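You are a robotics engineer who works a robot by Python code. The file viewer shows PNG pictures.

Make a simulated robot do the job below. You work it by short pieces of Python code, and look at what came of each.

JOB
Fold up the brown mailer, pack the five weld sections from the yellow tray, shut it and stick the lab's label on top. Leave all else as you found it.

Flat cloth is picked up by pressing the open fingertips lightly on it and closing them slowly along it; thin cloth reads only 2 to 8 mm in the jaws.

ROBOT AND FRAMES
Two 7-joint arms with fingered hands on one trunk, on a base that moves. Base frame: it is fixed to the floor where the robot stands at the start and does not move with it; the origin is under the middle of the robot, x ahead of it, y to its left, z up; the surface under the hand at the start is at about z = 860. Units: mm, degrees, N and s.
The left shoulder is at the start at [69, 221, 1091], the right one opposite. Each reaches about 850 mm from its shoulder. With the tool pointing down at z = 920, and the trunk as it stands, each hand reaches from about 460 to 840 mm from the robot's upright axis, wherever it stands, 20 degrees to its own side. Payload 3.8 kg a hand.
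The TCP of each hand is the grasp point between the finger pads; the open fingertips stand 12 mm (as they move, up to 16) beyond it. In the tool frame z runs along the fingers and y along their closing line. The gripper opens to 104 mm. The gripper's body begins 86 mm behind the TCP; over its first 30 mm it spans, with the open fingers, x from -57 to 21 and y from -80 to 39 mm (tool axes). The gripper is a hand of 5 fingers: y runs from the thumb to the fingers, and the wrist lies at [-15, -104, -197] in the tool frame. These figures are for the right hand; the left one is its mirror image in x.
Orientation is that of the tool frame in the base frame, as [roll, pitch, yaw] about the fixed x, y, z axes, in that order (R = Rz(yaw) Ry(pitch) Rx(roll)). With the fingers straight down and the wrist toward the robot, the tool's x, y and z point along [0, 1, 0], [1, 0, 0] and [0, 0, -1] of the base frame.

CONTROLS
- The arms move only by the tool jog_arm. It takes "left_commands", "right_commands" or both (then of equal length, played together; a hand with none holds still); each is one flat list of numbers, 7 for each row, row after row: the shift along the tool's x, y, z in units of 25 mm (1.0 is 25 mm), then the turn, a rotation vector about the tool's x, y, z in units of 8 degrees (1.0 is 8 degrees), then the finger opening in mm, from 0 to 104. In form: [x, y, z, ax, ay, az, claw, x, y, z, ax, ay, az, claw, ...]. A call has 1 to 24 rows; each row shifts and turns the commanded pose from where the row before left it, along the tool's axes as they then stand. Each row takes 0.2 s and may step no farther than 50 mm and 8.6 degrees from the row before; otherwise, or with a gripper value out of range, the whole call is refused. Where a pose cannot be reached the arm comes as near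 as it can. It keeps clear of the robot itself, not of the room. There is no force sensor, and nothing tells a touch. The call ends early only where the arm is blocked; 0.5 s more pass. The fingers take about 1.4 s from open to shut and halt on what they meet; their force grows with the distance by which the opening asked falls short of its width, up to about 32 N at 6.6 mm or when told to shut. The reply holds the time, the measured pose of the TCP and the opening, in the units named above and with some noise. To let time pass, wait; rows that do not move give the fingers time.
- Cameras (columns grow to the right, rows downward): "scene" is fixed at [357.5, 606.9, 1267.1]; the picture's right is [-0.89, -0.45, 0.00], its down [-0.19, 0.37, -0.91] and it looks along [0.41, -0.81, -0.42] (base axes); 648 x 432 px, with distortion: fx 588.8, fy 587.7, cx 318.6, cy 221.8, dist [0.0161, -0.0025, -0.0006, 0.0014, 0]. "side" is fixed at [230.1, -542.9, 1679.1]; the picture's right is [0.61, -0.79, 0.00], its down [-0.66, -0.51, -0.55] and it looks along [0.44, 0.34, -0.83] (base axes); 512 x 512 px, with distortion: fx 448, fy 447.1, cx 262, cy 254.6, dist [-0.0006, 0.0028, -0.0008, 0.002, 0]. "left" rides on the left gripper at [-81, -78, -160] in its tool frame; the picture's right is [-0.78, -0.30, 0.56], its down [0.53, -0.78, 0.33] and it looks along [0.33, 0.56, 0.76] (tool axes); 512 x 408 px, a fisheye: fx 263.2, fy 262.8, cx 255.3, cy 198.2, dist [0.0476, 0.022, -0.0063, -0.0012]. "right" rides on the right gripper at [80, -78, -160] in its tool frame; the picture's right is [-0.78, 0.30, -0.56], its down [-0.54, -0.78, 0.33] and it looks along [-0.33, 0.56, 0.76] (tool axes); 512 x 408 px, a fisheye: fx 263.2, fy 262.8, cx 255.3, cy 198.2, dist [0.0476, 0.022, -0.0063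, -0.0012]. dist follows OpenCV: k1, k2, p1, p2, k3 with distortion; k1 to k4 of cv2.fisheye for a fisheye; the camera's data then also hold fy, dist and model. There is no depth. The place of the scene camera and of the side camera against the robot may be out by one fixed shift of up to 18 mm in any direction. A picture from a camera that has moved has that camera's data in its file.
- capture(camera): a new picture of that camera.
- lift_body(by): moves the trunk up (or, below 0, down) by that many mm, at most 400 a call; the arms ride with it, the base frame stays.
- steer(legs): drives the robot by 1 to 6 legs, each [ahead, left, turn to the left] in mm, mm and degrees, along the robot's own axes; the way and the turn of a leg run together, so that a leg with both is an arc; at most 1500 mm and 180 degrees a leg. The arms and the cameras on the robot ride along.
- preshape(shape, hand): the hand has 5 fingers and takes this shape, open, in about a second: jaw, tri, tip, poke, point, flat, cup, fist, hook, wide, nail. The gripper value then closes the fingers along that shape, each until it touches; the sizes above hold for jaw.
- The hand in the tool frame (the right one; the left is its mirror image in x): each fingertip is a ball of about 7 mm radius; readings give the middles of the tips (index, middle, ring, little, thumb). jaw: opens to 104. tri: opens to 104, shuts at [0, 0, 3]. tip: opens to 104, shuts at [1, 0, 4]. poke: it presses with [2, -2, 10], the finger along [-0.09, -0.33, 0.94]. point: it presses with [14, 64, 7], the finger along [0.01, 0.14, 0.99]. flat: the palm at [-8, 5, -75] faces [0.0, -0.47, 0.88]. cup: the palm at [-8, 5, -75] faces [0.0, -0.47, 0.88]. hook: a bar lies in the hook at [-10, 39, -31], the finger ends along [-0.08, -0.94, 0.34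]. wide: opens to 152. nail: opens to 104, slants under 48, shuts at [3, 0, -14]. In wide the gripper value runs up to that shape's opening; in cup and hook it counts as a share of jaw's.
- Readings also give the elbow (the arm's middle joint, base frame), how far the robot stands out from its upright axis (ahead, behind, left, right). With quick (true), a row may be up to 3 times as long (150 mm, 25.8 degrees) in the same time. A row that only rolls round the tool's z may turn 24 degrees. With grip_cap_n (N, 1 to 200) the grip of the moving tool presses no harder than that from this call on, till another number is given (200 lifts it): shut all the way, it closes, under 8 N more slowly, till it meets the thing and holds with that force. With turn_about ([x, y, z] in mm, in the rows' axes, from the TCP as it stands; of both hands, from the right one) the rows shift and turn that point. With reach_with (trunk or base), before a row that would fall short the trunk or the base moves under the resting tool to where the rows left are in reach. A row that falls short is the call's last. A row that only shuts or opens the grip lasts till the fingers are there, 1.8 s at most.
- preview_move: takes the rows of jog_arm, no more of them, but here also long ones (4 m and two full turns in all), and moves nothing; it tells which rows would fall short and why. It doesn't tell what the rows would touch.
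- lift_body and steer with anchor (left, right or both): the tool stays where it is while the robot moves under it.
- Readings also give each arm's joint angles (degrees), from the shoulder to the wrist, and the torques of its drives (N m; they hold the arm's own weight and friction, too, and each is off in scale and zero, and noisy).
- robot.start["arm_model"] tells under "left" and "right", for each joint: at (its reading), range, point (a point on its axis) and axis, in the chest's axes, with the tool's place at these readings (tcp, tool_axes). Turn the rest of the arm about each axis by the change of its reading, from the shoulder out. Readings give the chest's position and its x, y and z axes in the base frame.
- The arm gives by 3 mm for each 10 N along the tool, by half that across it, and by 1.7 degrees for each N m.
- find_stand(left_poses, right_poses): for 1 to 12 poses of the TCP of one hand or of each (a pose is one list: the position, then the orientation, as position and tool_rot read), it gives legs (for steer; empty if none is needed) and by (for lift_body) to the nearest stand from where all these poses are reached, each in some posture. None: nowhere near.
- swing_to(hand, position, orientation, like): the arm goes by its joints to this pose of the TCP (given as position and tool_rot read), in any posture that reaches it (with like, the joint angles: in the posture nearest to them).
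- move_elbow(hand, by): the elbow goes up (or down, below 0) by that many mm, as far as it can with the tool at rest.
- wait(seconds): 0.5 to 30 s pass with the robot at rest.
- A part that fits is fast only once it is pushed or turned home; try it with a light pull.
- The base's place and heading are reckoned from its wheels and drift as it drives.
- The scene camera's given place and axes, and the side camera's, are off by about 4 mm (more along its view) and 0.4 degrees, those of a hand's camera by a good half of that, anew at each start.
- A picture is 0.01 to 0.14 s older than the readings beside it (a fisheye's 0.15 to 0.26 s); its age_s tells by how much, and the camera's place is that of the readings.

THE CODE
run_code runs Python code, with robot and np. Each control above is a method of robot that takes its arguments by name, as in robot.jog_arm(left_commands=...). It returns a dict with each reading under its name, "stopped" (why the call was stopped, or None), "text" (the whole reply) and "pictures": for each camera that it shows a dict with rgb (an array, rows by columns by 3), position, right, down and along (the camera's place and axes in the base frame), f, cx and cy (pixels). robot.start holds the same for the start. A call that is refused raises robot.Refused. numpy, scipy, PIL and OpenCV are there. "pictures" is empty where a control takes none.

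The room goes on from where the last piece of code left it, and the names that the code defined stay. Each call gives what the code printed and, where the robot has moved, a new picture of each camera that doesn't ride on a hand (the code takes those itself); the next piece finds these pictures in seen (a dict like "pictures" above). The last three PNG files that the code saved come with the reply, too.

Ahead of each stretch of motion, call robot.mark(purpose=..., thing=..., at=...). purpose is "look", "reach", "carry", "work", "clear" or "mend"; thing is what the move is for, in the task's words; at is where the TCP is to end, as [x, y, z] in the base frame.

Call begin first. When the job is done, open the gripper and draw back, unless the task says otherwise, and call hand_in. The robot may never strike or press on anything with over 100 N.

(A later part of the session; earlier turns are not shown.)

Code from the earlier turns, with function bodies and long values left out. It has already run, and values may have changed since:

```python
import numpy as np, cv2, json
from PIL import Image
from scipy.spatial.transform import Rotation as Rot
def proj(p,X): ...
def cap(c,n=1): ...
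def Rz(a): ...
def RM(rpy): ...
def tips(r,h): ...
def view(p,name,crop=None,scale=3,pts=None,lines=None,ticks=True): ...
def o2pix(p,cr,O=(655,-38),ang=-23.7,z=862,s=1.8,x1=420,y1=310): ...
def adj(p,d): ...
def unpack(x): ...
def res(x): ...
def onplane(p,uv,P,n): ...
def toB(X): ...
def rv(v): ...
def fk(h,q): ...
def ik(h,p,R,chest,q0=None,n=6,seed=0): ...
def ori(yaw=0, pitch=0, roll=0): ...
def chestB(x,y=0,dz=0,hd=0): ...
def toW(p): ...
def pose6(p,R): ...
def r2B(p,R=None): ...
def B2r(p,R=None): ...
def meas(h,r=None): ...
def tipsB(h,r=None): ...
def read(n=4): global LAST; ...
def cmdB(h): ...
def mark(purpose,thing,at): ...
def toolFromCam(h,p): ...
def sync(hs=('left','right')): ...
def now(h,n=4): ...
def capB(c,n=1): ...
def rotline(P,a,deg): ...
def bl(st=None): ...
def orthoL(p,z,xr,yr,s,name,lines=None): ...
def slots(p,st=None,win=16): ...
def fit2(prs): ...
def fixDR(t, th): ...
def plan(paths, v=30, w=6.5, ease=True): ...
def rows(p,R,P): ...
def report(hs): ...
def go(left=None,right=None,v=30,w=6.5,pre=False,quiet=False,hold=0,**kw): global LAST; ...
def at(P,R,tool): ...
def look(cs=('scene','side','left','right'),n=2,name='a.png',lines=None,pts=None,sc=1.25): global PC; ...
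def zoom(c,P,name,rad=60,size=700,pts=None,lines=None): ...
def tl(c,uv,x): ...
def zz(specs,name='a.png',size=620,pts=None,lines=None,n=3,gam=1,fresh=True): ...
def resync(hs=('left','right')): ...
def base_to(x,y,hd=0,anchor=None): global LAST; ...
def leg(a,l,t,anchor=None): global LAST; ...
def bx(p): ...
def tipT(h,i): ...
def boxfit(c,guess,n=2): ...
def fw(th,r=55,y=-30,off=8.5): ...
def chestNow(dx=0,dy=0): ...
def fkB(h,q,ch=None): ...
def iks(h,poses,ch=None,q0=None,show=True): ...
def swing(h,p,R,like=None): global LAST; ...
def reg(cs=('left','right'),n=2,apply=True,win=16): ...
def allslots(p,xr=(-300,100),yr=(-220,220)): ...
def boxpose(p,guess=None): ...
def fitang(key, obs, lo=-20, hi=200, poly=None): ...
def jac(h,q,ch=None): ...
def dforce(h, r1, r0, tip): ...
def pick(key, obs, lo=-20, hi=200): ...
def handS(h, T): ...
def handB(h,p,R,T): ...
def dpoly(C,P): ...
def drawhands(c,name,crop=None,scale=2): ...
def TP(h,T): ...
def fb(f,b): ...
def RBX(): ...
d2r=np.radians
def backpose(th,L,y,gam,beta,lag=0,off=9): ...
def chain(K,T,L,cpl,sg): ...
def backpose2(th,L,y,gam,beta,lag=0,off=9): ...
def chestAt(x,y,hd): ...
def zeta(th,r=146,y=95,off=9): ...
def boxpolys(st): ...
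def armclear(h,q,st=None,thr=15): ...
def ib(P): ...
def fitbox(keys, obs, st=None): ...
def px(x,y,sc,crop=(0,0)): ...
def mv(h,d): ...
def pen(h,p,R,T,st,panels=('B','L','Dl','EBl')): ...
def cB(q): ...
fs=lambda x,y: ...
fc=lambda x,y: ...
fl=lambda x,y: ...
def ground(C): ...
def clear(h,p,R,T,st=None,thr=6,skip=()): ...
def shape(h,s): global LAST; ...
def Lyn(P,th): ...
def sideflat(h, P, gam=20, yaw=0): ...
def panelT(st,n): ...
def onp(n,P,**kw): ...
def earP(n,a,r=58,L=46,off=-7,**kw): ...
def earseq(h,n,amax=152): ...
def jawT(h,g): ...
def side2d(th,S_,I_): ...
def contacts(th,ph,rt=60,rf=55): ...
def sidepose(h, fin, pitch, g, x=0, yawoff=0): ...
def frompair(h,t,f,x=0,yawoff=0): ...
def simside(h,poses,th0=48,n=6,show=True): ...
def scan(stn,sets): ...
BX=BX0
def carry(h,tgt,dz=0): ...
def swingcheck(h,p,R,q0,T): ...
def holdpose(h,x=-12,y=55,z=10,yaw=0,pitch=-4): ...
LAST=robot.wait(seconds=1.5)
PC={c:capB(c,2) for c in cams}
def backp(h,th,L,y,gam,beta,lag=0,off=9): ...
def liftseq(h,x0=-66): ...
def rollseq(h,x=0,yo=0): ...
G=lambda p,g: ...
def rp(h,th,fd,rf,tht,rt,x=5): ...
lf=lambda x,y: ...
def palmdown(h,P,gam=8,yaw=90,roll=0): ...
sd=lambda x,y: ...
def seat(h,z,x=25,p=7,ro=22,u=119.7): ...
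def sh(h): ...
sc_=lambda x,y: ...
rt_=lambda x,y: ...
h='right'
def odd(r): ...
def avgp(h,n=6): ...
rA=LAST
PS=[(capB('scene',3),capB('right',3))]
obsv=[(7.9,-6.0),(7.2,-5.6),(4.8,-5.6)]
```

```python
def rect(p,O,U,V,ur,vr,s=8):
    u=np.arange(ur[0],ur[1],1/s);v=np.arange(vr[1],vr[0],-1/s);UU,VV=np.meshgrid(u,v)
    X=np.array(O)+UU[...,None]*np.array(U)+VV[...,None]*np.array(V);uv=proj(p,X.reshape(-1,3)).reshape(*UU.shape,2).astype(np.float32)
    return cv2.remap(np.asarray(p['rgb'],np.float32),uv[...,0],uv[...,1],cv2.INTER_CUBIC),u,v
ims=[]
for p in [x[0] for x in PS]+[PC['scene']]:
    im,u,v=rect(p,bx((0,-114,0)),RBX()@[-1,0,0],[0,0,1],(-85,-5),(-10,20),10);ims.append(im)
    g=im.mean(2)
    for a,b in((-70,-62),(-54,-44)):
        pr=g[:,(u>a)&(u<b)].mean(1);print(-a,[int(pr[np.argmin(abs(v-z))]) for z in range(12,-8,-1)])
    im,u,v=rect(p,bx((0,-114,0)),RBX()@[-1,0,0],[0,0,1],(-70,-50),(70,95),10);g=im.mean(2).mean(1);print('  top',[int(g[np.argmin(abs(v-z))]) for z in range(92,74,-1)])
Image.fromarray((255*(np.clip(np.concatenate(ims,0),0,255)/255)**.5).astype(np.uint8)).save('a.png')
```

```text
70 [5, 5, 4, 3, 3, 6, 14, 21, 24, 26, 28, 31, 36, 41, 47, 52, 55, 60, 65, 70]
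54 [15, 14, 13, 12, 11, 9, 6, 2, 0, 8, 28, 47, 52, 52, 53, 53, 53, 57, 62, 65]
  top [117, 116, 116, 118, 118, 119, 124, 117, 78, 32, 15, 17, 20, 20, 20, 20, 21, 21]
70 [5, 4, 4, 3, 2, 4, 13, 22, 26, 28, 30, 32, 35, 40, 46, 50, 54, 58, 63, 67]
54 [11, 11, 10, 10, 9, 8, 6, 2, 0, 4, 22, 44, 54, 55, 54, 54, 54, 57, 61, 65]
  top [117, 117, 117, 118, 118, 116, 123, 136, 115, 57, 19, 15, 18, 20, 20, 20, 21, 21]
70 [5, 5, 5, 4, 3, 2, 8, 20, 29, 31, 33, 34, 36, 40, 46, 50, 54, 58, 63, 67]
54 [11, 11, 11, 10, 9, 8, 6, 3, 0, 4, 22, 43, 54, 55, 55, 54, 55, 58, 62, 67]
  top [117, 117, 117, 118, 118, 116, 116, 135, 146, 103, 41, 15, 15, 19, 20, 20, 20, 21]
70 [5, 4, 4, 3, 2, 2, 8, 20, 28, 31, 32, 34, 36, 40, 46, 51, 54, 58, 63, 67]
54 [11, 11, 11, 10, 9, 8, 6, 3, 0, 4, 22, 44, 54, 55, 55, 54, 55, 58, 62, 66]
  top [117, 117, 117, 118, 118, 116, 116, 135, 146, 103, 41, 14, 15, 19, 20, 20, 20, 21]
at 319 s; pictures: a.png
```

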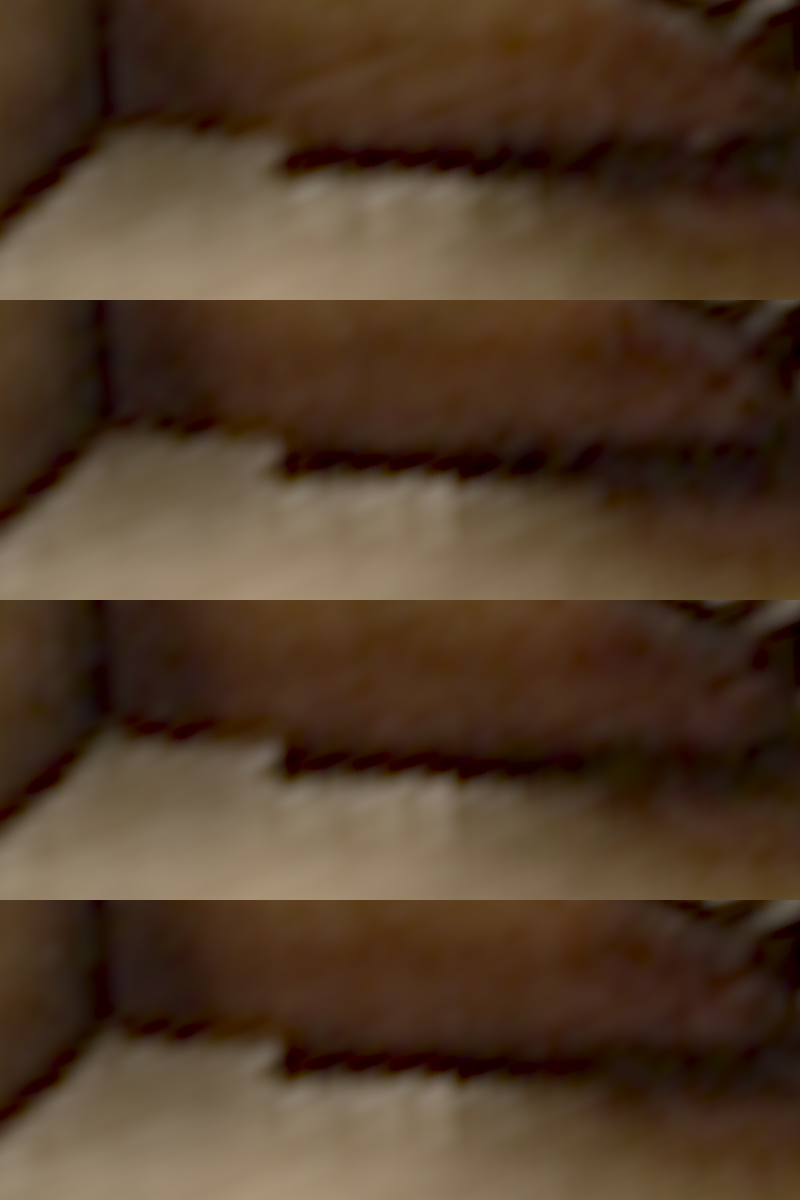

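```python
h='right'
PS=PS[-1:]
for z,cap_ in((-8,200),(-9,15)):
    go(right=[(*seat(h,z,x=-1,ro=33,u=119.5),0)],v=4,hold=2,quiet=True,grip_cap_n=cap_);sh(h);print(LAST['stopped'],dforce(h,LAST,rA,[5,10,-70]),odd(LAST),avgp(h),LAST[h+'_joint torques']);PS.append((capB('scene',3),capB('right',3)))
def prof(p):
    im,u,v=rect(p,bx((0,-114,0)),RBX()@[-1,0,0],[0,0,1],(-85,-5),(-10,20),10);g=im.mean(2)
    for a,b in((-70,-62),(-54,-44)):
        pr=g[:,(u>a)&(u<b)].mean(1);print(-a,[int(pr[np.argmin(abs(v-z))]) for z in range(10,-4,-1)])
    im,u,v=rect(p,bx((0,-114,0)),RBX()@[-1,0,0],[0,0,1],(-70,-50),(70,95),10);g=im.mean(2).mean(1);print('  top',[int(g[np.argmin(abs(v-z))]) for z in range(88,74,-1)])
for p in PS: prof(p[0])
Image.fromarray(np.concatenate([view(G(p[0],.45),None,(398,195,448,275),9) for p in PS],1)).save('a.png')
Image.fromarray(np.concatenate([view(G(p[1],.7),None,(275,120,335,190),8) for p in PS],1)).save('b.png')
```

```text
STOPPED stopped in row 4 (right hand): the arm was blocked; the commanded pose is now the measured one t: 320.1
left_position: [608.1, 192.4, 868.3]
left_tool_rot: [150.8, 7.6, -20.9]
left_grip_width: 0.2
left_shape: flat
left_fingertips: [[-12.2, 96.3, -23.6], [10.9, 106.6, -20.2], [31.5, 98.3, -25.5], [53.7, 74.6, -36.3], [-39.7, 57.7, -46.8]]
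left_joint angles: [50.7, 43.5, -44.5, 63.7, 124.5, -76.6, -81.7]
left_joint torques: [12.49, 4.23, 5.28, 2.9, 0.56, -0.11, 0.15]
left_elbow: [425.5, 532.0
right pos [ -98.8 -126.5   24. ] err [ 3.4 -1.  32. ] [0.7 1.8 0.2] grip 10.9 q [ 47  30 -33  79  85 -69 -96] elb [-483. -343.  135.]
   tips [[-104.0, -116.5, 19.0], [-90.3, -113.2, 29.3], [-78.1, -112.0, 39.7], [-71.1, -112.2, 57.5], [-96.9, -132.1, 23.5]]
tcp [   2.3 -120.8   24. ] err [0. 0. 0.] g 10.9 tips [[-2.0, -110.0, 19.0], [12.0, -109.0, 29.0], [24.0, -109.0, 40.0], [3.0, -127.0, 24.0]]
stopped in row 4 (right hand): the arm was blocked; the commanded pose is now the measured one [ 3.  -2.9 -9. ] [] [   2.1 -120.    24.3] [12.47, 3.01, 3.85, 3.52, -0.11, 0.6, -0.03]
STOPPED stopped in row 10 (right hand): the arm was blocked; the commanded pose is now the measured one t: 322.5
left_position: [608.1, 192.0, 870.4]
left_tool_rot: [150.6, 7.5, -20.8]
left_grip_width: 0.2
left_shape: flat
left_fingertips: [[-12.2, 96.3, -23.6], [10.9, 106.6, -20.2], [31.8, 98.5, -24.4], [54.9, 75.4, -36.6], [-39.7, 57.7, -46.8]]
left_joint angles: [50.4, 43.5, -44.3, 63.7, 124.7, -76.5, -81.7]
left_joint torques: [12.9, 4.74, 5.66, 2.93, 0.76, -0.37, 0.05]
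left_elbow: [425.5, 532.0
right pos [ -97.3 -124.9   23.2] err [ 4.9  0.6 32.2] [ 1.4  2.2 -0.1] grip 13.0 q [ 47  29 -32  78  86 -69 -96] elb [-482. -338.  139.]
   tips [[-102.5, -114.8, 18.3], [-88.7, -111.7, 28.6], [-75.3, -110.2, 38.4], [-69.3, -111.1, 56.7], [-93.4, -132.7, 21.1]]
tcp [   3.9 -119.4   23.2] err [0. 0. 0.] g 13.0 tips [[-0.0, -109.0, 18.0], [14.0, -107.0, 29.0], [27.0, -107.0, 38.0], [7.0, -128.0, 21.0]]
stopped in row 10 (right hand): the arm was blocked; the commanded pose is now the measured one [ 1.2 -2.8 -7.9] [] [   3.9 -121.3   24. ] [13.01, 2.58, 3.8, 3.63, 0.06, 0.2, -0.08]
70 [5, 4, 3, 2, 8, 20, 29, 31, 33, 34, 36, 40, 46, 50]
54 [11, 10, 9, 8, 6, 3, 0, 4, 22, 43, 54, 55, 55, 54]
  top [118, 116, 116, 135, 146, 103, 41, 15, 15, 19, 20, 20, 20, 21]
70 [7, 6, 5, 4, 6, 17, 29, 33, 33, 34, 38, 41, 45, 50]
54 [11, 10, 9, 8, 6, 4, 1, 2, 12, 31, 43, 45, 44, 45]
  top [118, 116, 116, 128, 142, 114, 54, 20, 17, 21, 22, 22, 22, 22]
70 [9, 8, 6, 5, 7, 15, 23, 23, 27, 40, 48, 52, 57, 60]
54 [11, 10, 9, 9, 7, 4, 1, 3, 16, 35, 47, 48, 47, 48]
  top [118, 115, 115, 135, 153, 114, 49, 18, 18, 22, 24, 24, 24, 24]
at 323 s; pictures: scene, side, a.png, b.png
```

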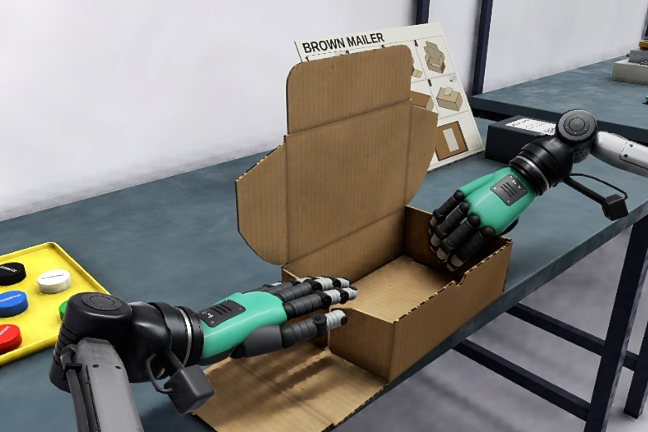

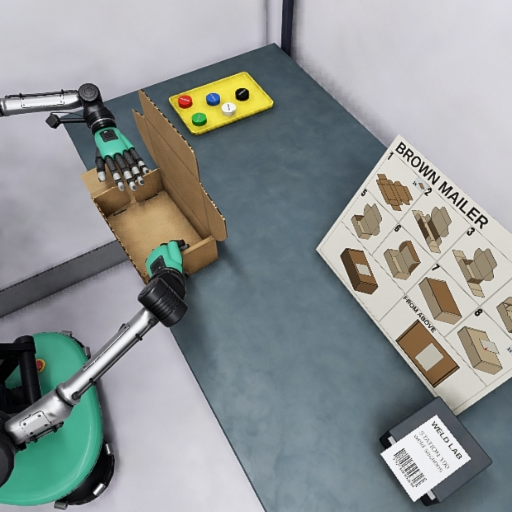

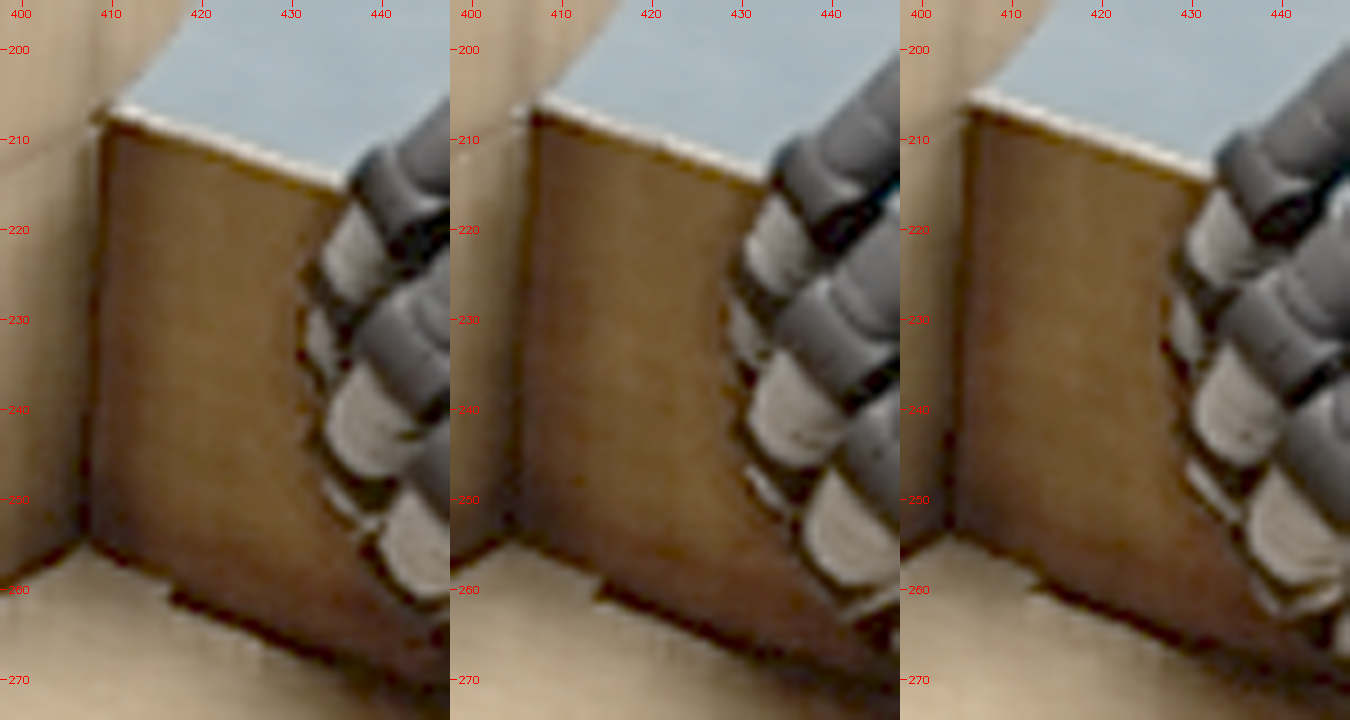

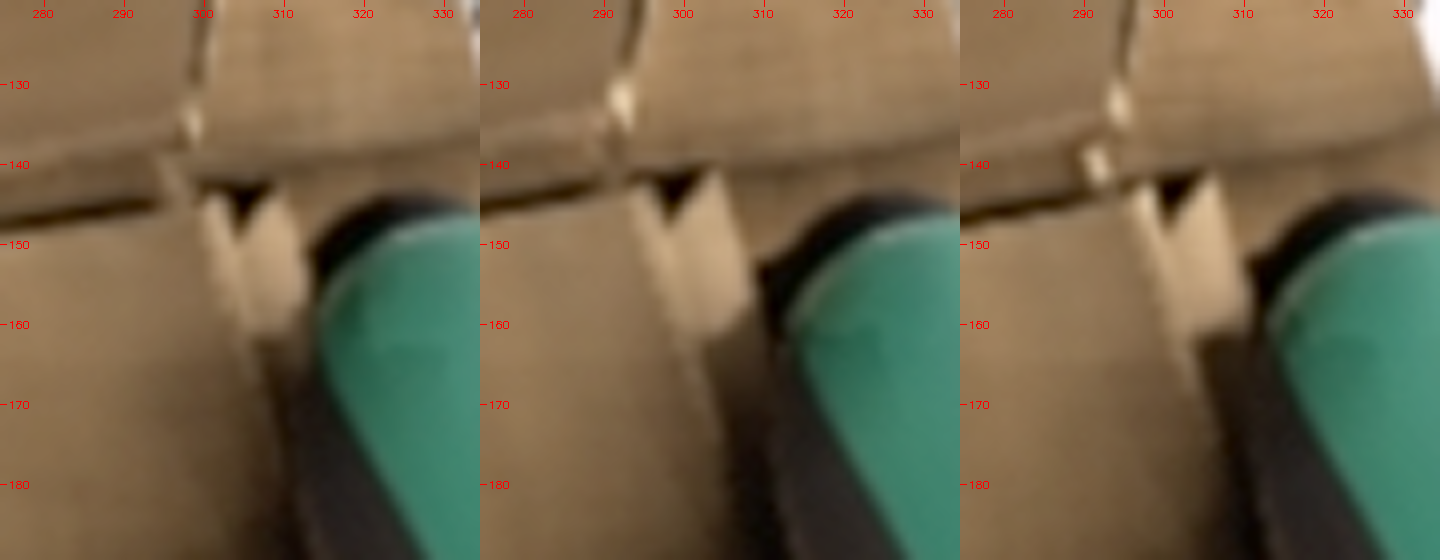

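```python
h='right'
sd=lambda x,y:(x,y)
def wrench(h,r1,r0):
    J=jac(h,r1[h+'_joint angles']);dt=np.array(r1[h+'_joint torques'])-r0[h+'_joint torques'];W=np.linalg.lstsq(J.T,dt,rcond=None)[0];F=W[:3];M=W[3:]
    return F.round(1),(1000*np.cross(F,M)/(F@F)).round()
BX['x']+=2.5;BX['yaw']+=1.2
resync([h]);c=ib(cmdB(h)[0]);print(c)
x0=c[0]
go(right=[(*seat(h,c[2]+3,x=x0,ro=33,u=-c[1]),0)],v=4,hold=2,quiet=True,grip_cap_n=9);sh(h);rA=LAST
PS=[(capB('scene',3),capB('right',3))]
for z,ro in((21,37),(12,39)):
    go(right=[(*seat(h,z,x=x0,ro=ro,u=-c[1]),0)],v=4,w=2,hold=1,quiet=True);sh(h);print(wrench(h,LAST,rA),avgp(h),np.degrees(Rot.from_matrix(meas(h)[1]@cmdB(h)[1].T).as_rotvec()).round(1));PS.append((capB('scene',3),capB('right',3)))
Image.fromarray(np.concatenate([view(G(p[0],.45),None,(395,185,525,290),4.2) for p in PS],1)).save('a.png')
Image.fromarray(np.concatenate([view(G(p[1],.6),None,(275,110,345,220),7) for p in PS],1)).save('b.png')
```

```text
[  -1.03515663 -120.0849839    23.63002789]
tcp [  -2.3 -120.4   25.2] err [-1.2 -0.3 -1.4] g 12.5 tips [[-6.0, -108.0, 21.0], [8.0, -108.0, 31.0], [21.0, -108.0, 41.0], [-1.0, -129.0, 24.0]]
tcp [  -2.  -120.6   27.6] err [-1.  -0.6  6.6] g 11.3 tips [[-6.0, -109.0, 23.0], [8.0, -108.0, 34.0], [20.0, -109.0, 44.0], [-1.0, -129.0, 25.0]]
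(array([  4.2,   1.5, -15.4]), array([  6., -46.,  -3.])) [  -2.8 -121.8   26.8] [ 0.3  1.6 -0.3]
tcp [  -1.5 -121.2   26.5] err [-0.5 -1.2 14.5] g 11.0 tips [[-6.0, -110.0, 21.0], [8.0, -109.0, 33.0], [20.0, -110.0, 43.0], [-1.0, -129.0, 22.0]]
(array([ -3. ,   0.8, -32.8]), array([-47., -31.,   4.])) [  -1.8 -120.    26.8] [ 0.5  3.1 -0.5]
at 326 s; pictures: scene, side, a.png, b.png
```

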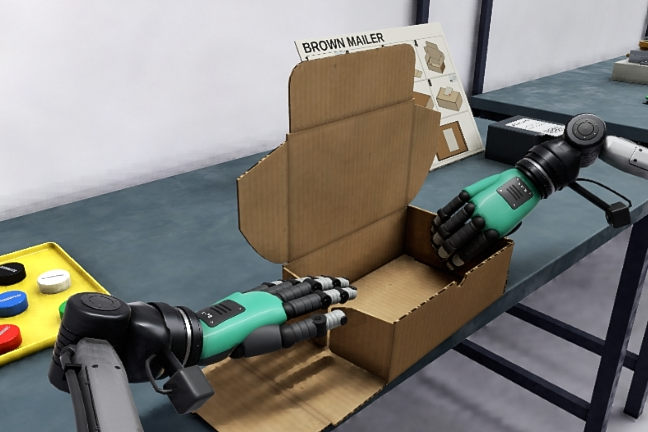

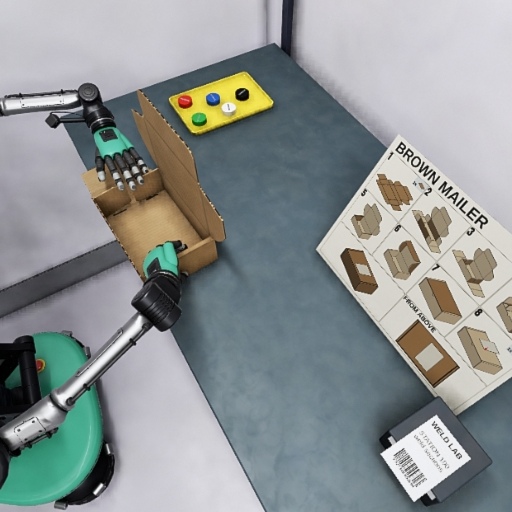

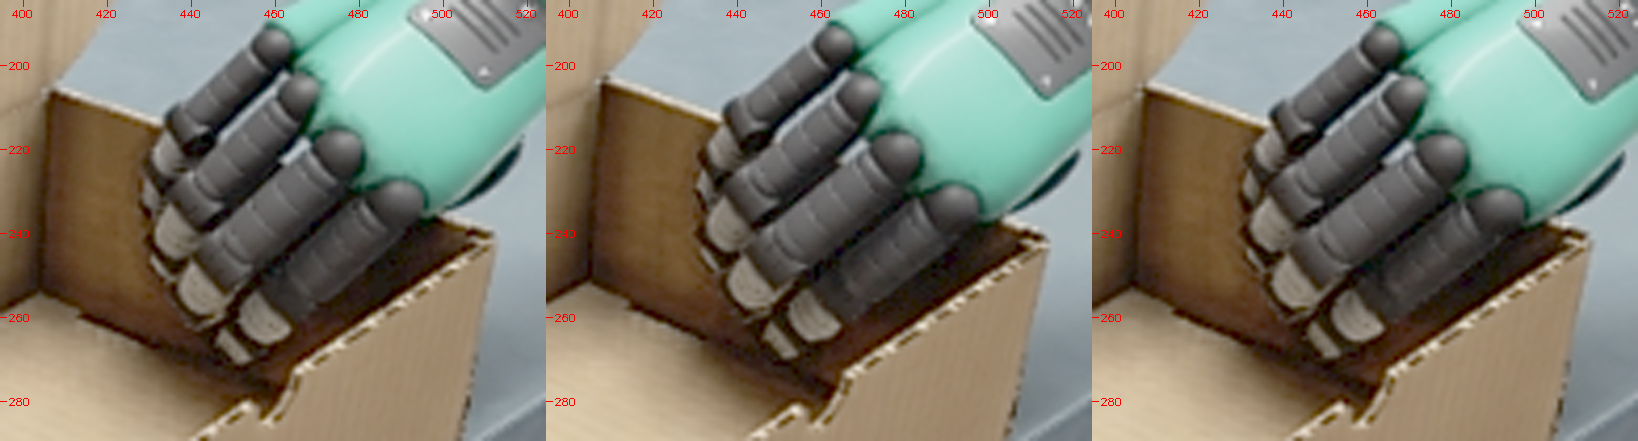

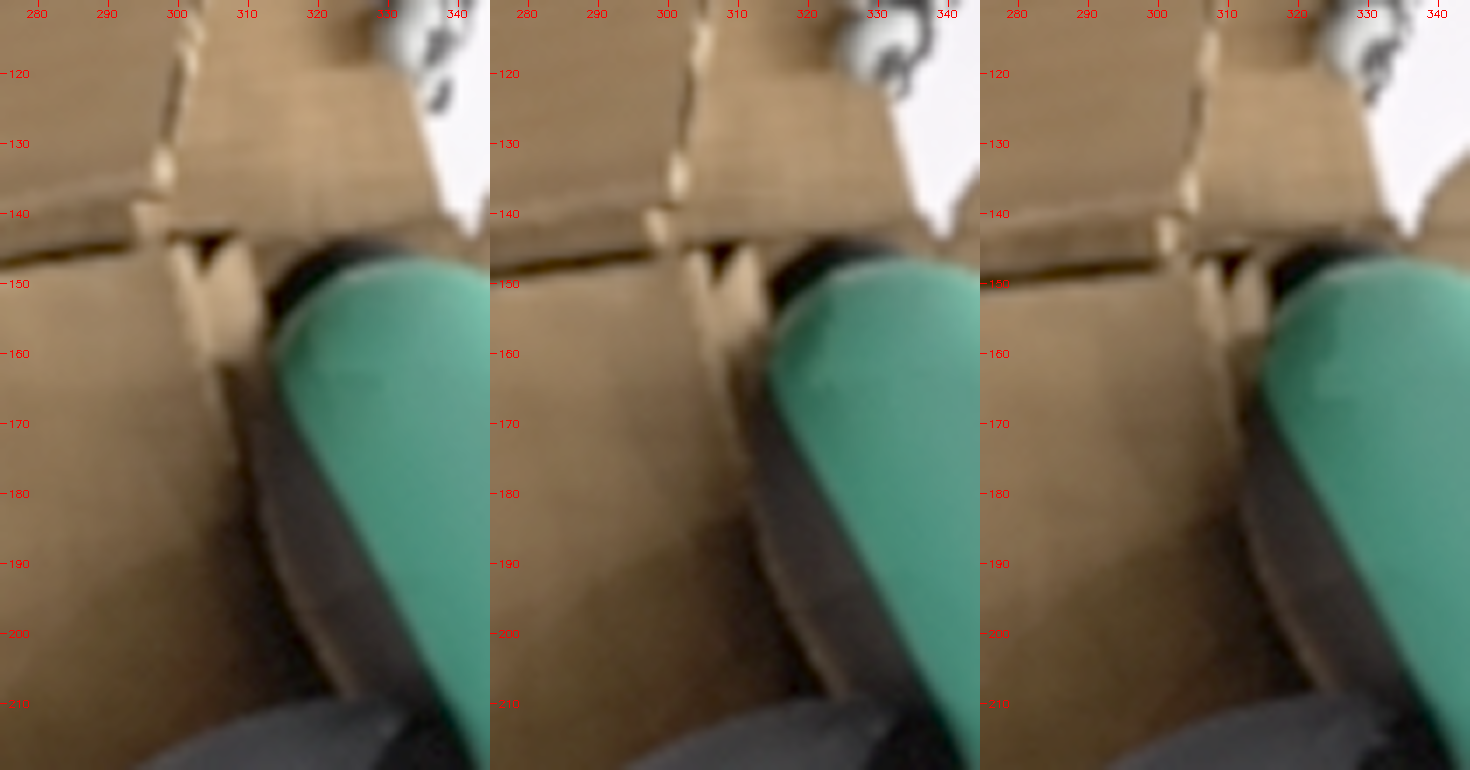

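```python
PS[-1]=(capB('scene',8),capB('right',8))
for p in PS: prof(p[0])
Image.fromarray(np.concatenate([view(G(p[0],.45),None,(396,240,440,275),12) for p in PS],1)).save('a.png')
Image.fromarray(np.concatenate([view(G(p[1],.7),None,(288,128,324,168),14) for p in PS],1)).save('b.png')
for p in PS:
    A=bx((-76,-123,83));print([(a,np.diff(proj(p[1],np.array([A,A+RBX()@[0,6.5*np.sin(d2r(a)),6.5*np.cos(d2r(a))]])),axis=0)[0].round(1).tolist()) for a in(45,60,75,90)],np.diff(proj(p[1],np.array([A,A+RBX()@[3.5,0,0]])),axis=0).round(1))
view(G(capB('side',8),.7),'c.png',(95,180,170,235),14)
```

```text
70 [4, 3, 3, 8, 18, 25, 29, 30, 31, 33, 37, 41, 46, 51]
54 [11, 9, 8, 6, 4, 1, 1, 15, 39, 54, 56, 56, 57, 59]
  top [118, 117, 129, 144, 112, 52, 19, 14, 18, 20, 20, 20, 20, 20]
70 [21, 31, 33, 33, 34, 36, 40, 44, 47, 50, 54, 60, 66, 69]
54 [4, 1, 2, 16, 41, 59, 63, 63, 63, 64, 65, 67, 71, 75]
  top [131, 68, 21, 10, 14, 17, 18, 18, 18, 18, 19, 19, 19, 19]
70 [2, 5, 14, 23, 28, 29, 30, 32, 36, 40, 44, 48, 53, 58]
54 [9, 7, 5, 2, 0, 8, 33, 57, 63, 62, 63, 64, 65, 69]
  top [122, 154, 155, 92, 33, 13, 15, 19, 20, 20, 20, 20, 20, 20]
[(45, [10.2, -7.0]), (60, [7.5, -8.0]), (75, [4.4, -8.4]), (90, [1.1, -8.2])] [[1.5 5.8]]
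[(45, [10.0, -6.8]), (60, [7.3, -7.9]), (75, [4.2, -8.4]), (90, [0.8, -8.4])] [[1.1 5.6]]
[(45, [10.0, -6.8]), (60, [7.3, -8.0]), (75, [4.1, -8.6]), (90, [0.7, -8.6])] [[1.  5.6]]
at 326 s; pictures: a.png, b.png, c.png
```

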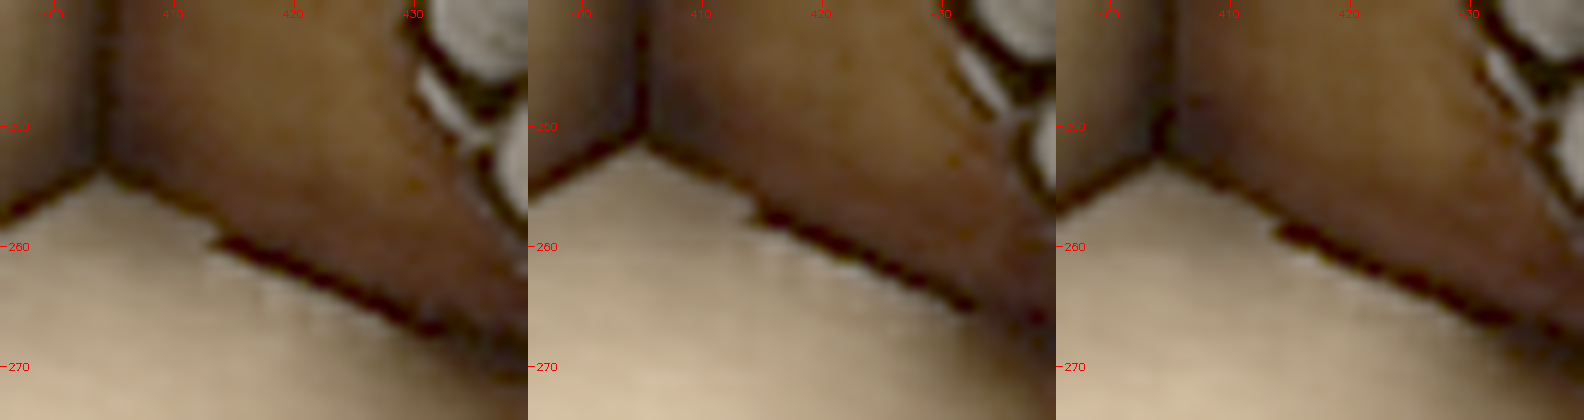

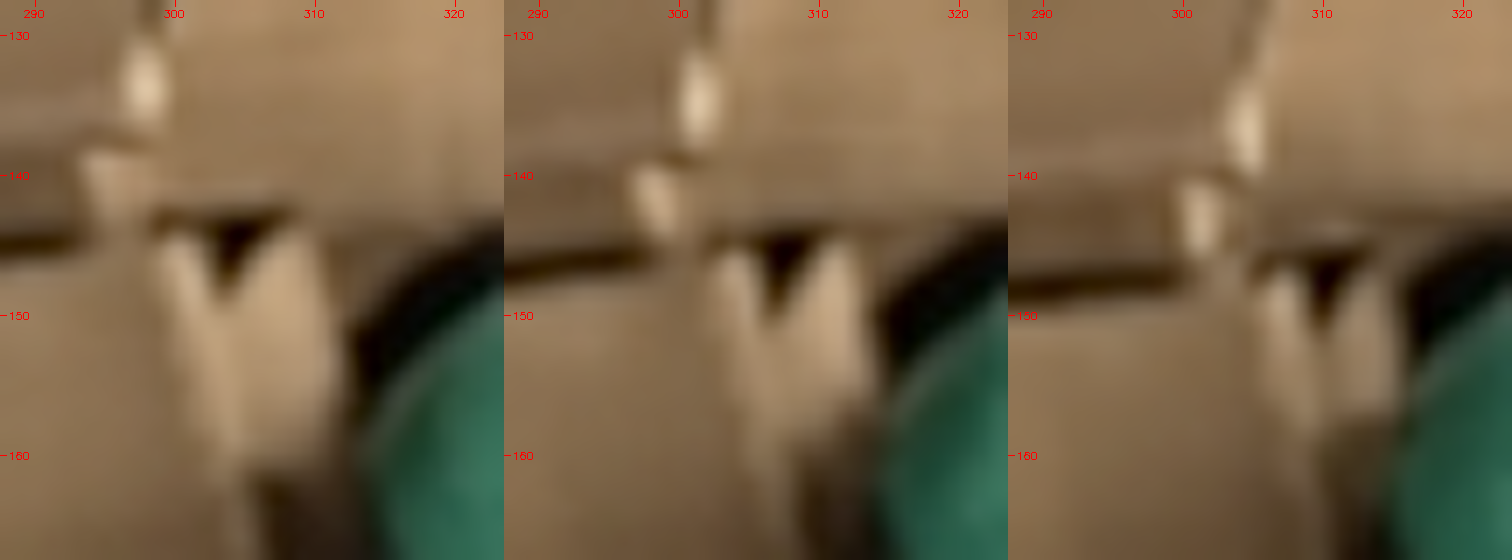

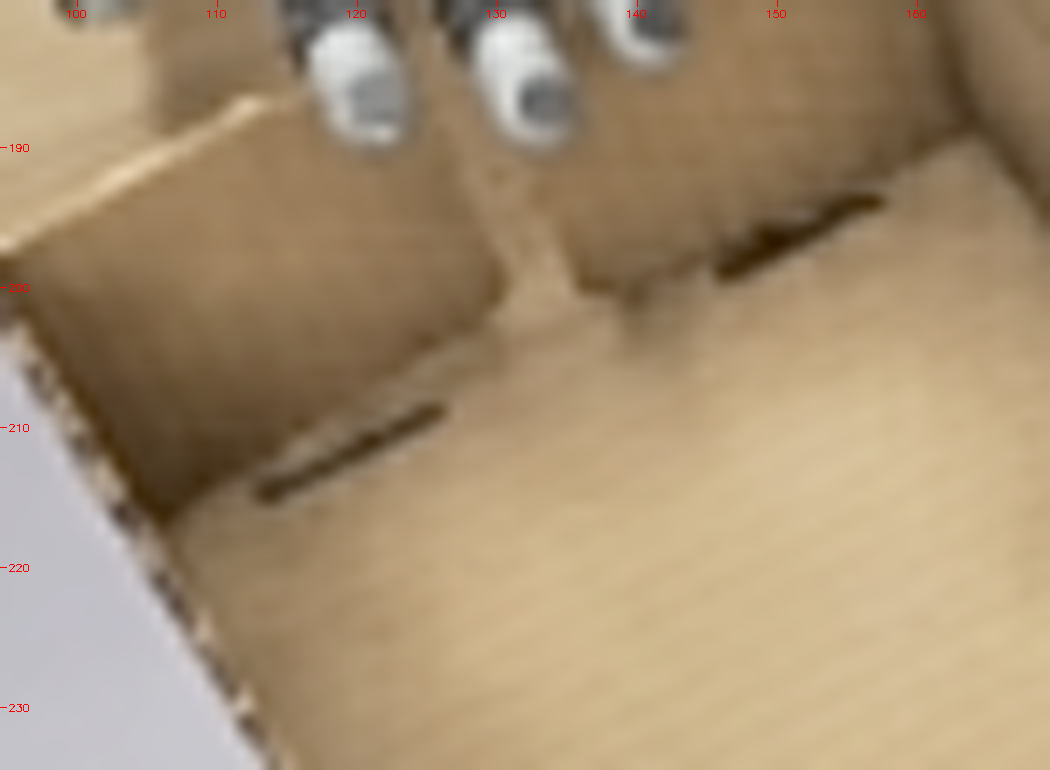

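```python
h='right';u0=-c[1]
PS=PS[-1:]
go(right=[(*seat(h,5,x=x0,ro=39,u=u0),0)],v=3,hold=2,quiet=True);sh(h);print(wrench(h,LAST,rA),avgp(h));PS.append((capB('scene',4),capB('right',4)))
go(right=[(*seat(h,5,x=x0,ro=39,u=u0),32)],hold=3,quiet=True);sh(h);print(wrench(h,LAST,rA),avgp(h));PS.append((capB('scene',4),capB('right',4)))
def shw(PS):
    for p in PS: prof(p[0])
    Image.fromarray(np.concatenate([view(G(p[0],.45),None,(392,195,442,275),9) for p in PS],1)).save('a.png')
    Image.fromarray(np.concatenate([view(G(p[1],.7),None,(288,128,324,172),13) for p in PS],1)).save('b.png')
shw(PS)
```

```text
tcp [  -0.9 -119.3   25.8] err [ 0.1  0.8 20.8] g 11.0 tips [[-5.0, -108.0, 21.0], [9.0, -107.0, 32.0], [21.0, -108.0, 42.0], [-0.0, -127.0, 22.0]]
(array([ -5.2,  -1.1, -41.3]), array([-61., -33.,   9.])) [  -1.  -120.4   25.9]
tcp [  -0.4 -119.3   26.1] err [ 0.6  0.8 21.1] g 30.7 tips [[-4.0, -95.0, 22.0], [9.0, -97.0, 32.0], [21.0, -97.0, 45.0], [3.0, -143.0, 21.0]]
(array([ -5.6,  -0.9, -41. ]), array([-57., -29.,   8.])) [  -1.5 -120.5   25.3]
70 [2, 5, 14, 23, 28, 29, 30, 32, 36, 40, 44, 48, 53, 58]
54 [9, 7, 5, 2, 0, 8, 33, 57, 63, 62, 63, 64, 65, 69]
  top [122, 154, 155, 92, 33, 13, 15, 19, 20, 20, 20, 20, 20, 20]
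70 [5, 4, 3, 8, 17, 25, 29, 30, 31, 34, 37, 41, 46, 51]
54 [14, 12, 10, 7, 4, 1, 3, 18, 44, 59, 60, 60, 61, 62]
  top [117, 115, 132, 157, 129, 59, 19, 14, 18, 20, 20, 20, 21, 21]
70 [5, 4, 2, 2, 10, 25, 33, 32, 33, 35, 38, 42, 47, 53]
54 [13, 12, 12, 10, 7, 4, 3, 14, 38, 55, 58, 59, 60, 60]
  top [116, 116, 134, 157, 127, 59, 19, 14, 18, 20, 20, 20, 20, 20]
at 330 s; pictures: scene, side, a.png, b.png
```

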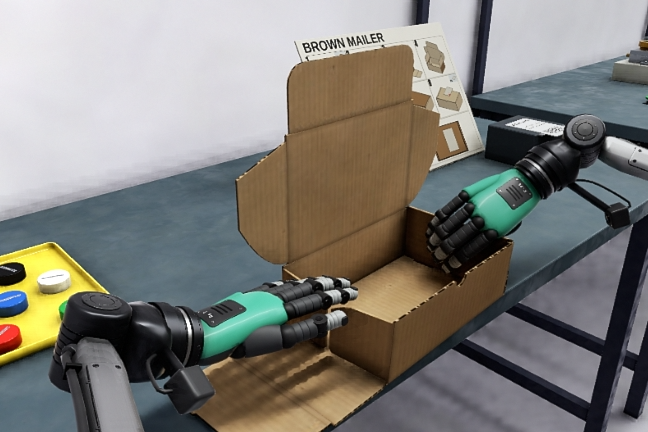

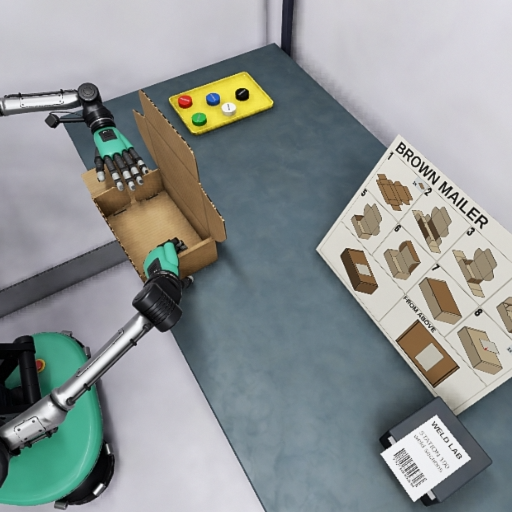

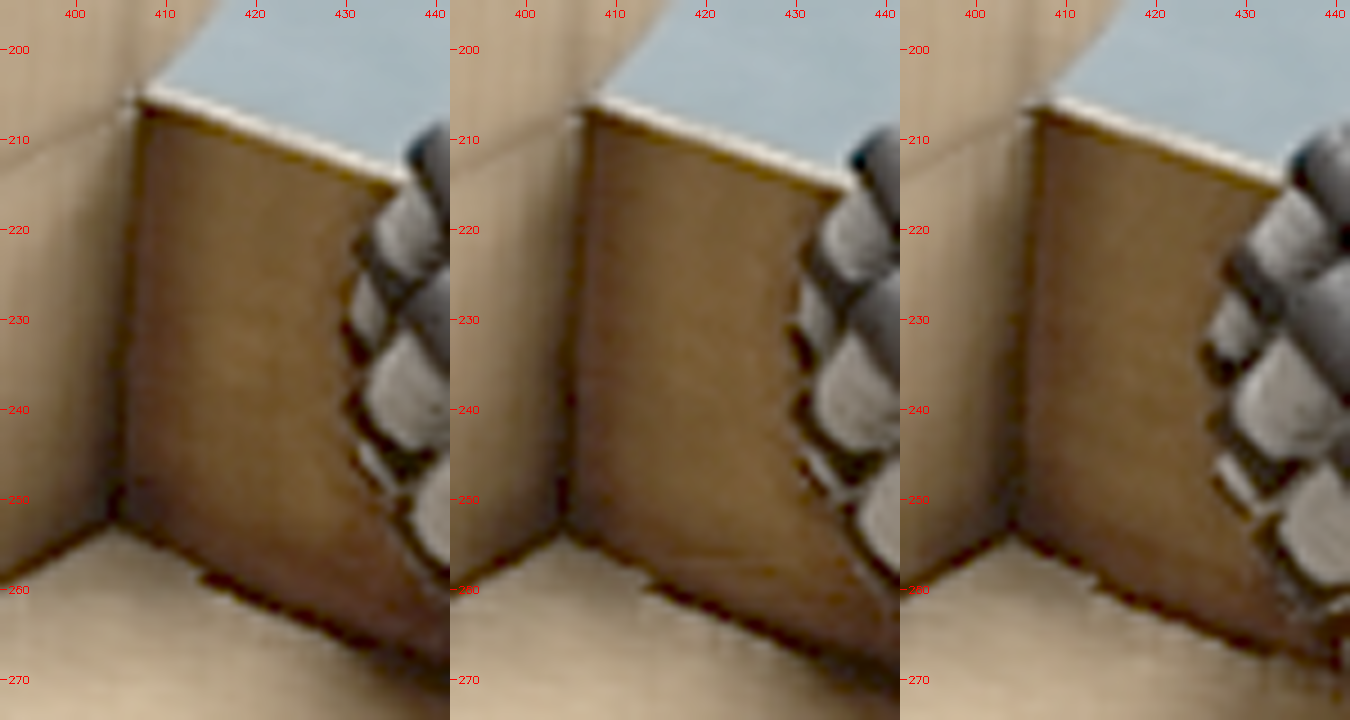

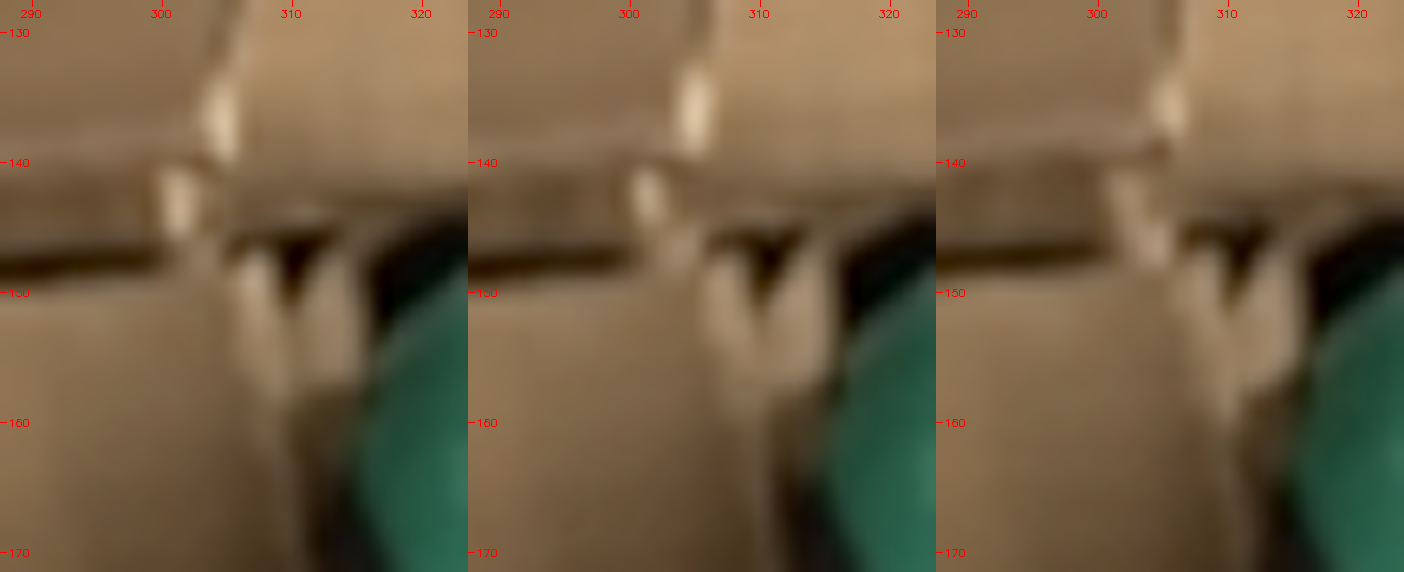

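```python
h='right'
PS=PS[-1:]
for z,ro in((14,38),(22,37)):
    go(right=[(*seat(h,z,x=x0,ro=ro,u=u0),32)],v=4,hold=2,quiet=True);sh(h);print(wrench(h,LAST,rA),avgp(h));PS.append((capB('scene',4),capB('right',4)))
shw(PS)
```

```text
tcp [  -2.6 -119.8   27.1] err [-1.6  0.3 13.1] g 30.7 tips [[-6.0, -96.0, 23.0], [7.0, -97.0, 33.0], [18.0, -97.0, 46.0], [0.0, -143.0, 22.0]]
(array([ -3.8,  -0.5, -26.4]), array([-72., -38.,  11.])) [  -2.7 -120.5   26. ]
tcp [  -2.5 -120.7   27.5] err [-1.5 -0.6  5.5] g 30.7 tips [[-6.0, -97.0, 23.0], [7.0, -98.0, 33.0], [18.0, -98.0, 46.0], [1.0, -144.0, 23.0]]
(array([  3.3,   2.4, -14.5]), array([-20.,  -8.,  -6.])) [  -2.1 -120.6   28. ]
70 [5, 4, 2, 2, 10, 25, 33, 32, 33, 35, 38, 42, 47, 53]
54 [13, 12, 12, 10, 7, 4, 3, 14, 38, 55, 58, 59, 60, 60]
  top [116, 116, 134, 157, 127, 59, 19, 14, 18, 20, 20, 20, 20, 20]
70 [4, 2, 2, 9, 21, 29, 30, 30, 32, 35, 38, 41, 46, 53]
54 [12, 11, 9, 7, 5, 4, 13, 37, 55, 58, 57, 59, 59, 61]
  top [108, 118, 148, 140, 74, 23, 10, 13, 16, 16, 16, 16, 16, 17]
70 [4, 3, 3, 9, 21, 29, 30, 30, 32, 35, 38, 42, 47, 54]
54 [12, 11, 9, 8, 5, 4, 12, 35, 54, 57, 57, 58, 58, 60]
  top [109, 116, 145, 138, 73, 23, 10, 13, 16, 16, 16, 16, 16, 17]
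at 333 s; pictures: scene, side, a.png, b.png
```

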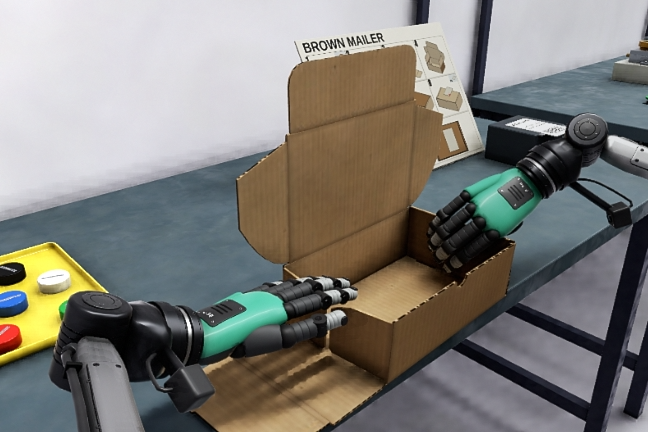

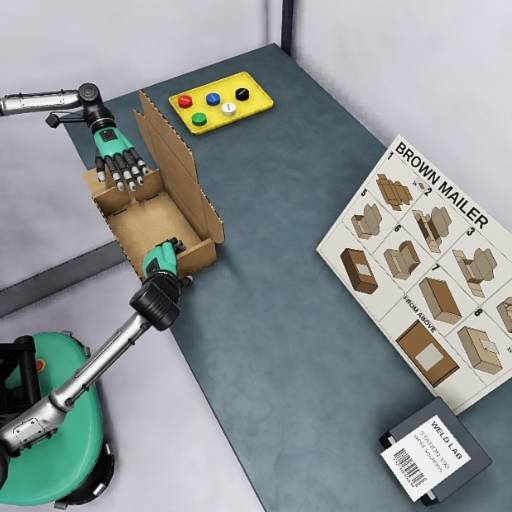

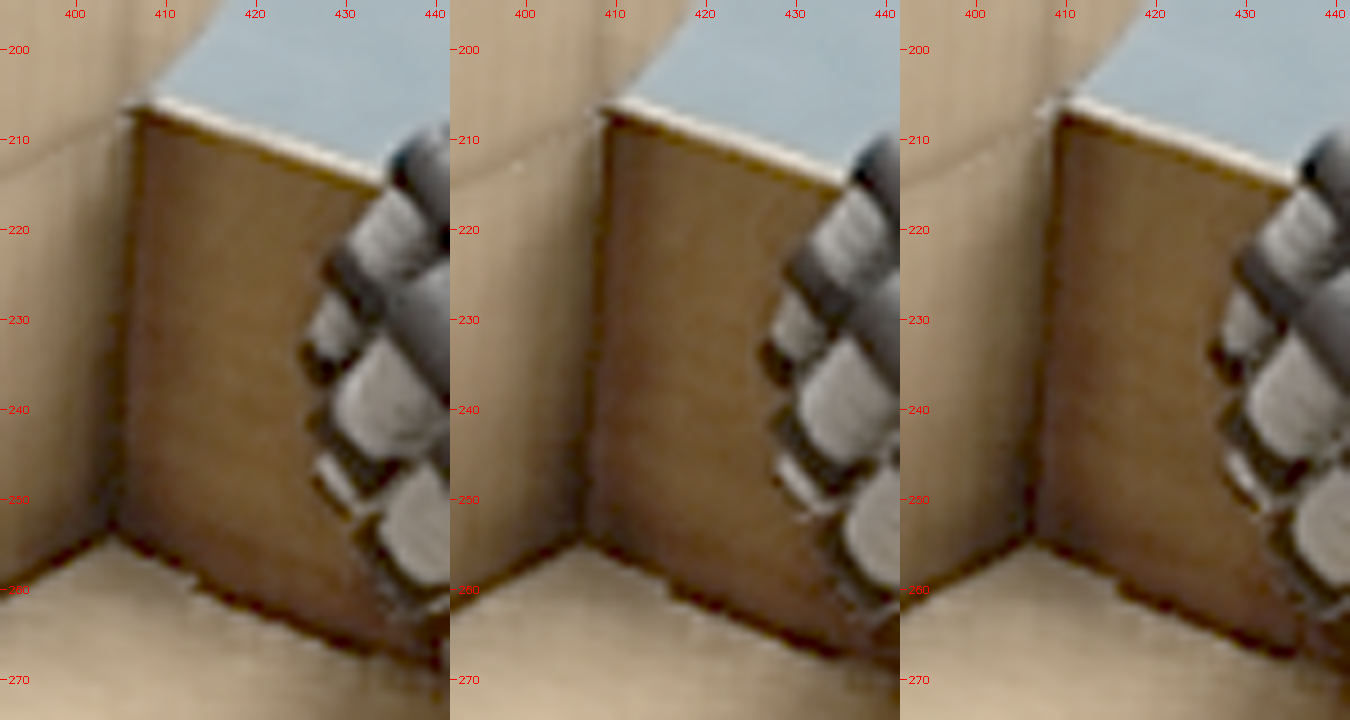

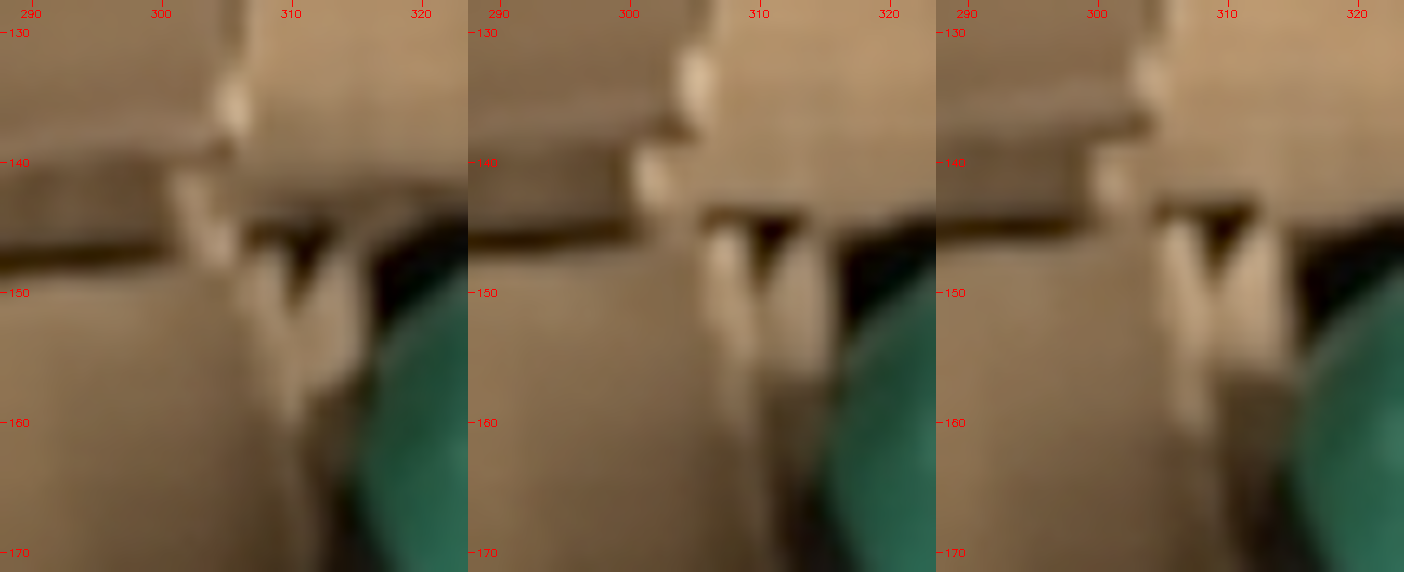

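```python
h='right'
PS=PS[-1:]
for z,ro in((29,36),(38,33)):
    go(right=[(*seat(h,z,x=x0,ro=ro,u=u0),32)],v=4,hold=2,quiet=True);sh(h);print(wrench(h,LAST,rA),avgp(h));PS.append((capB('scene',4),capB('right',4)))
shw(PS)
```

```text
tcp [  -2.5 -121.1   27.9] err [-1.5 -1.  -1.1] g 30.7 tips [[-6.0, -97.0, 23.0], [7.0, -98.0, 33.0], [19.0, -98.0, 46.0], [1.0, -144.0, 23.0]]
(array([ 0.9, -0.4, -2.6]), array([14., 13.,  3.])) [  -1.6 -120.7   26.9]
tcp [  -2.8 -121.6   34.7] err [-1.8 -1.5 -3.3] g 31.7 tips [[-7.0, -98.0, 30.0], [7.0, -99.0, 39.0], [19.0, -99.0, 52.0], [0.0, -145.0, 30.0]]
(array([ 5.6, -1.2,  5.2]), array([-163., -108.,  150.])) [  -1.1 -120.3   34.2]
70 [4, 3, 3, 9, 21, 29, 30, 30, 32, 35, 38, 42, 47, 54]
54 [12, 11, 9, 8, 5, 4, 12, 35, 54, 57, 57, 58, 58, 60]
  top [109, 116, 145, 138, 73, 23, 10, 13, 16, 16, 16, 16, 16, 17]
70 [4, 3, 2, 8, 20, 27, 29, 29, 31, 35, 38, 42, 46, 53]
54 [13, 11, 9, 7, 5, 3, 11, 33, 53, 56, 56, 57, 57, 59]
  top [108, 117, 147, 140, 74, 22, 10, 13, 16, 16, 16, 16, 17, 17]
70 [33, 34, 34, 33, 33, 33, 33, 30, 23, 15, 13, 13, 14, 14]
54 [43, 43, 43, 43, 42, 40, 38, 38, 40, 38, 26, 13, 15, 23]
  top [85, 47, 32, 33, 38, 40, 38, 37, 37, 37, 38, 39, 39, 39]
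at 336 s; pictures: scene, side, a.png, b.png
```

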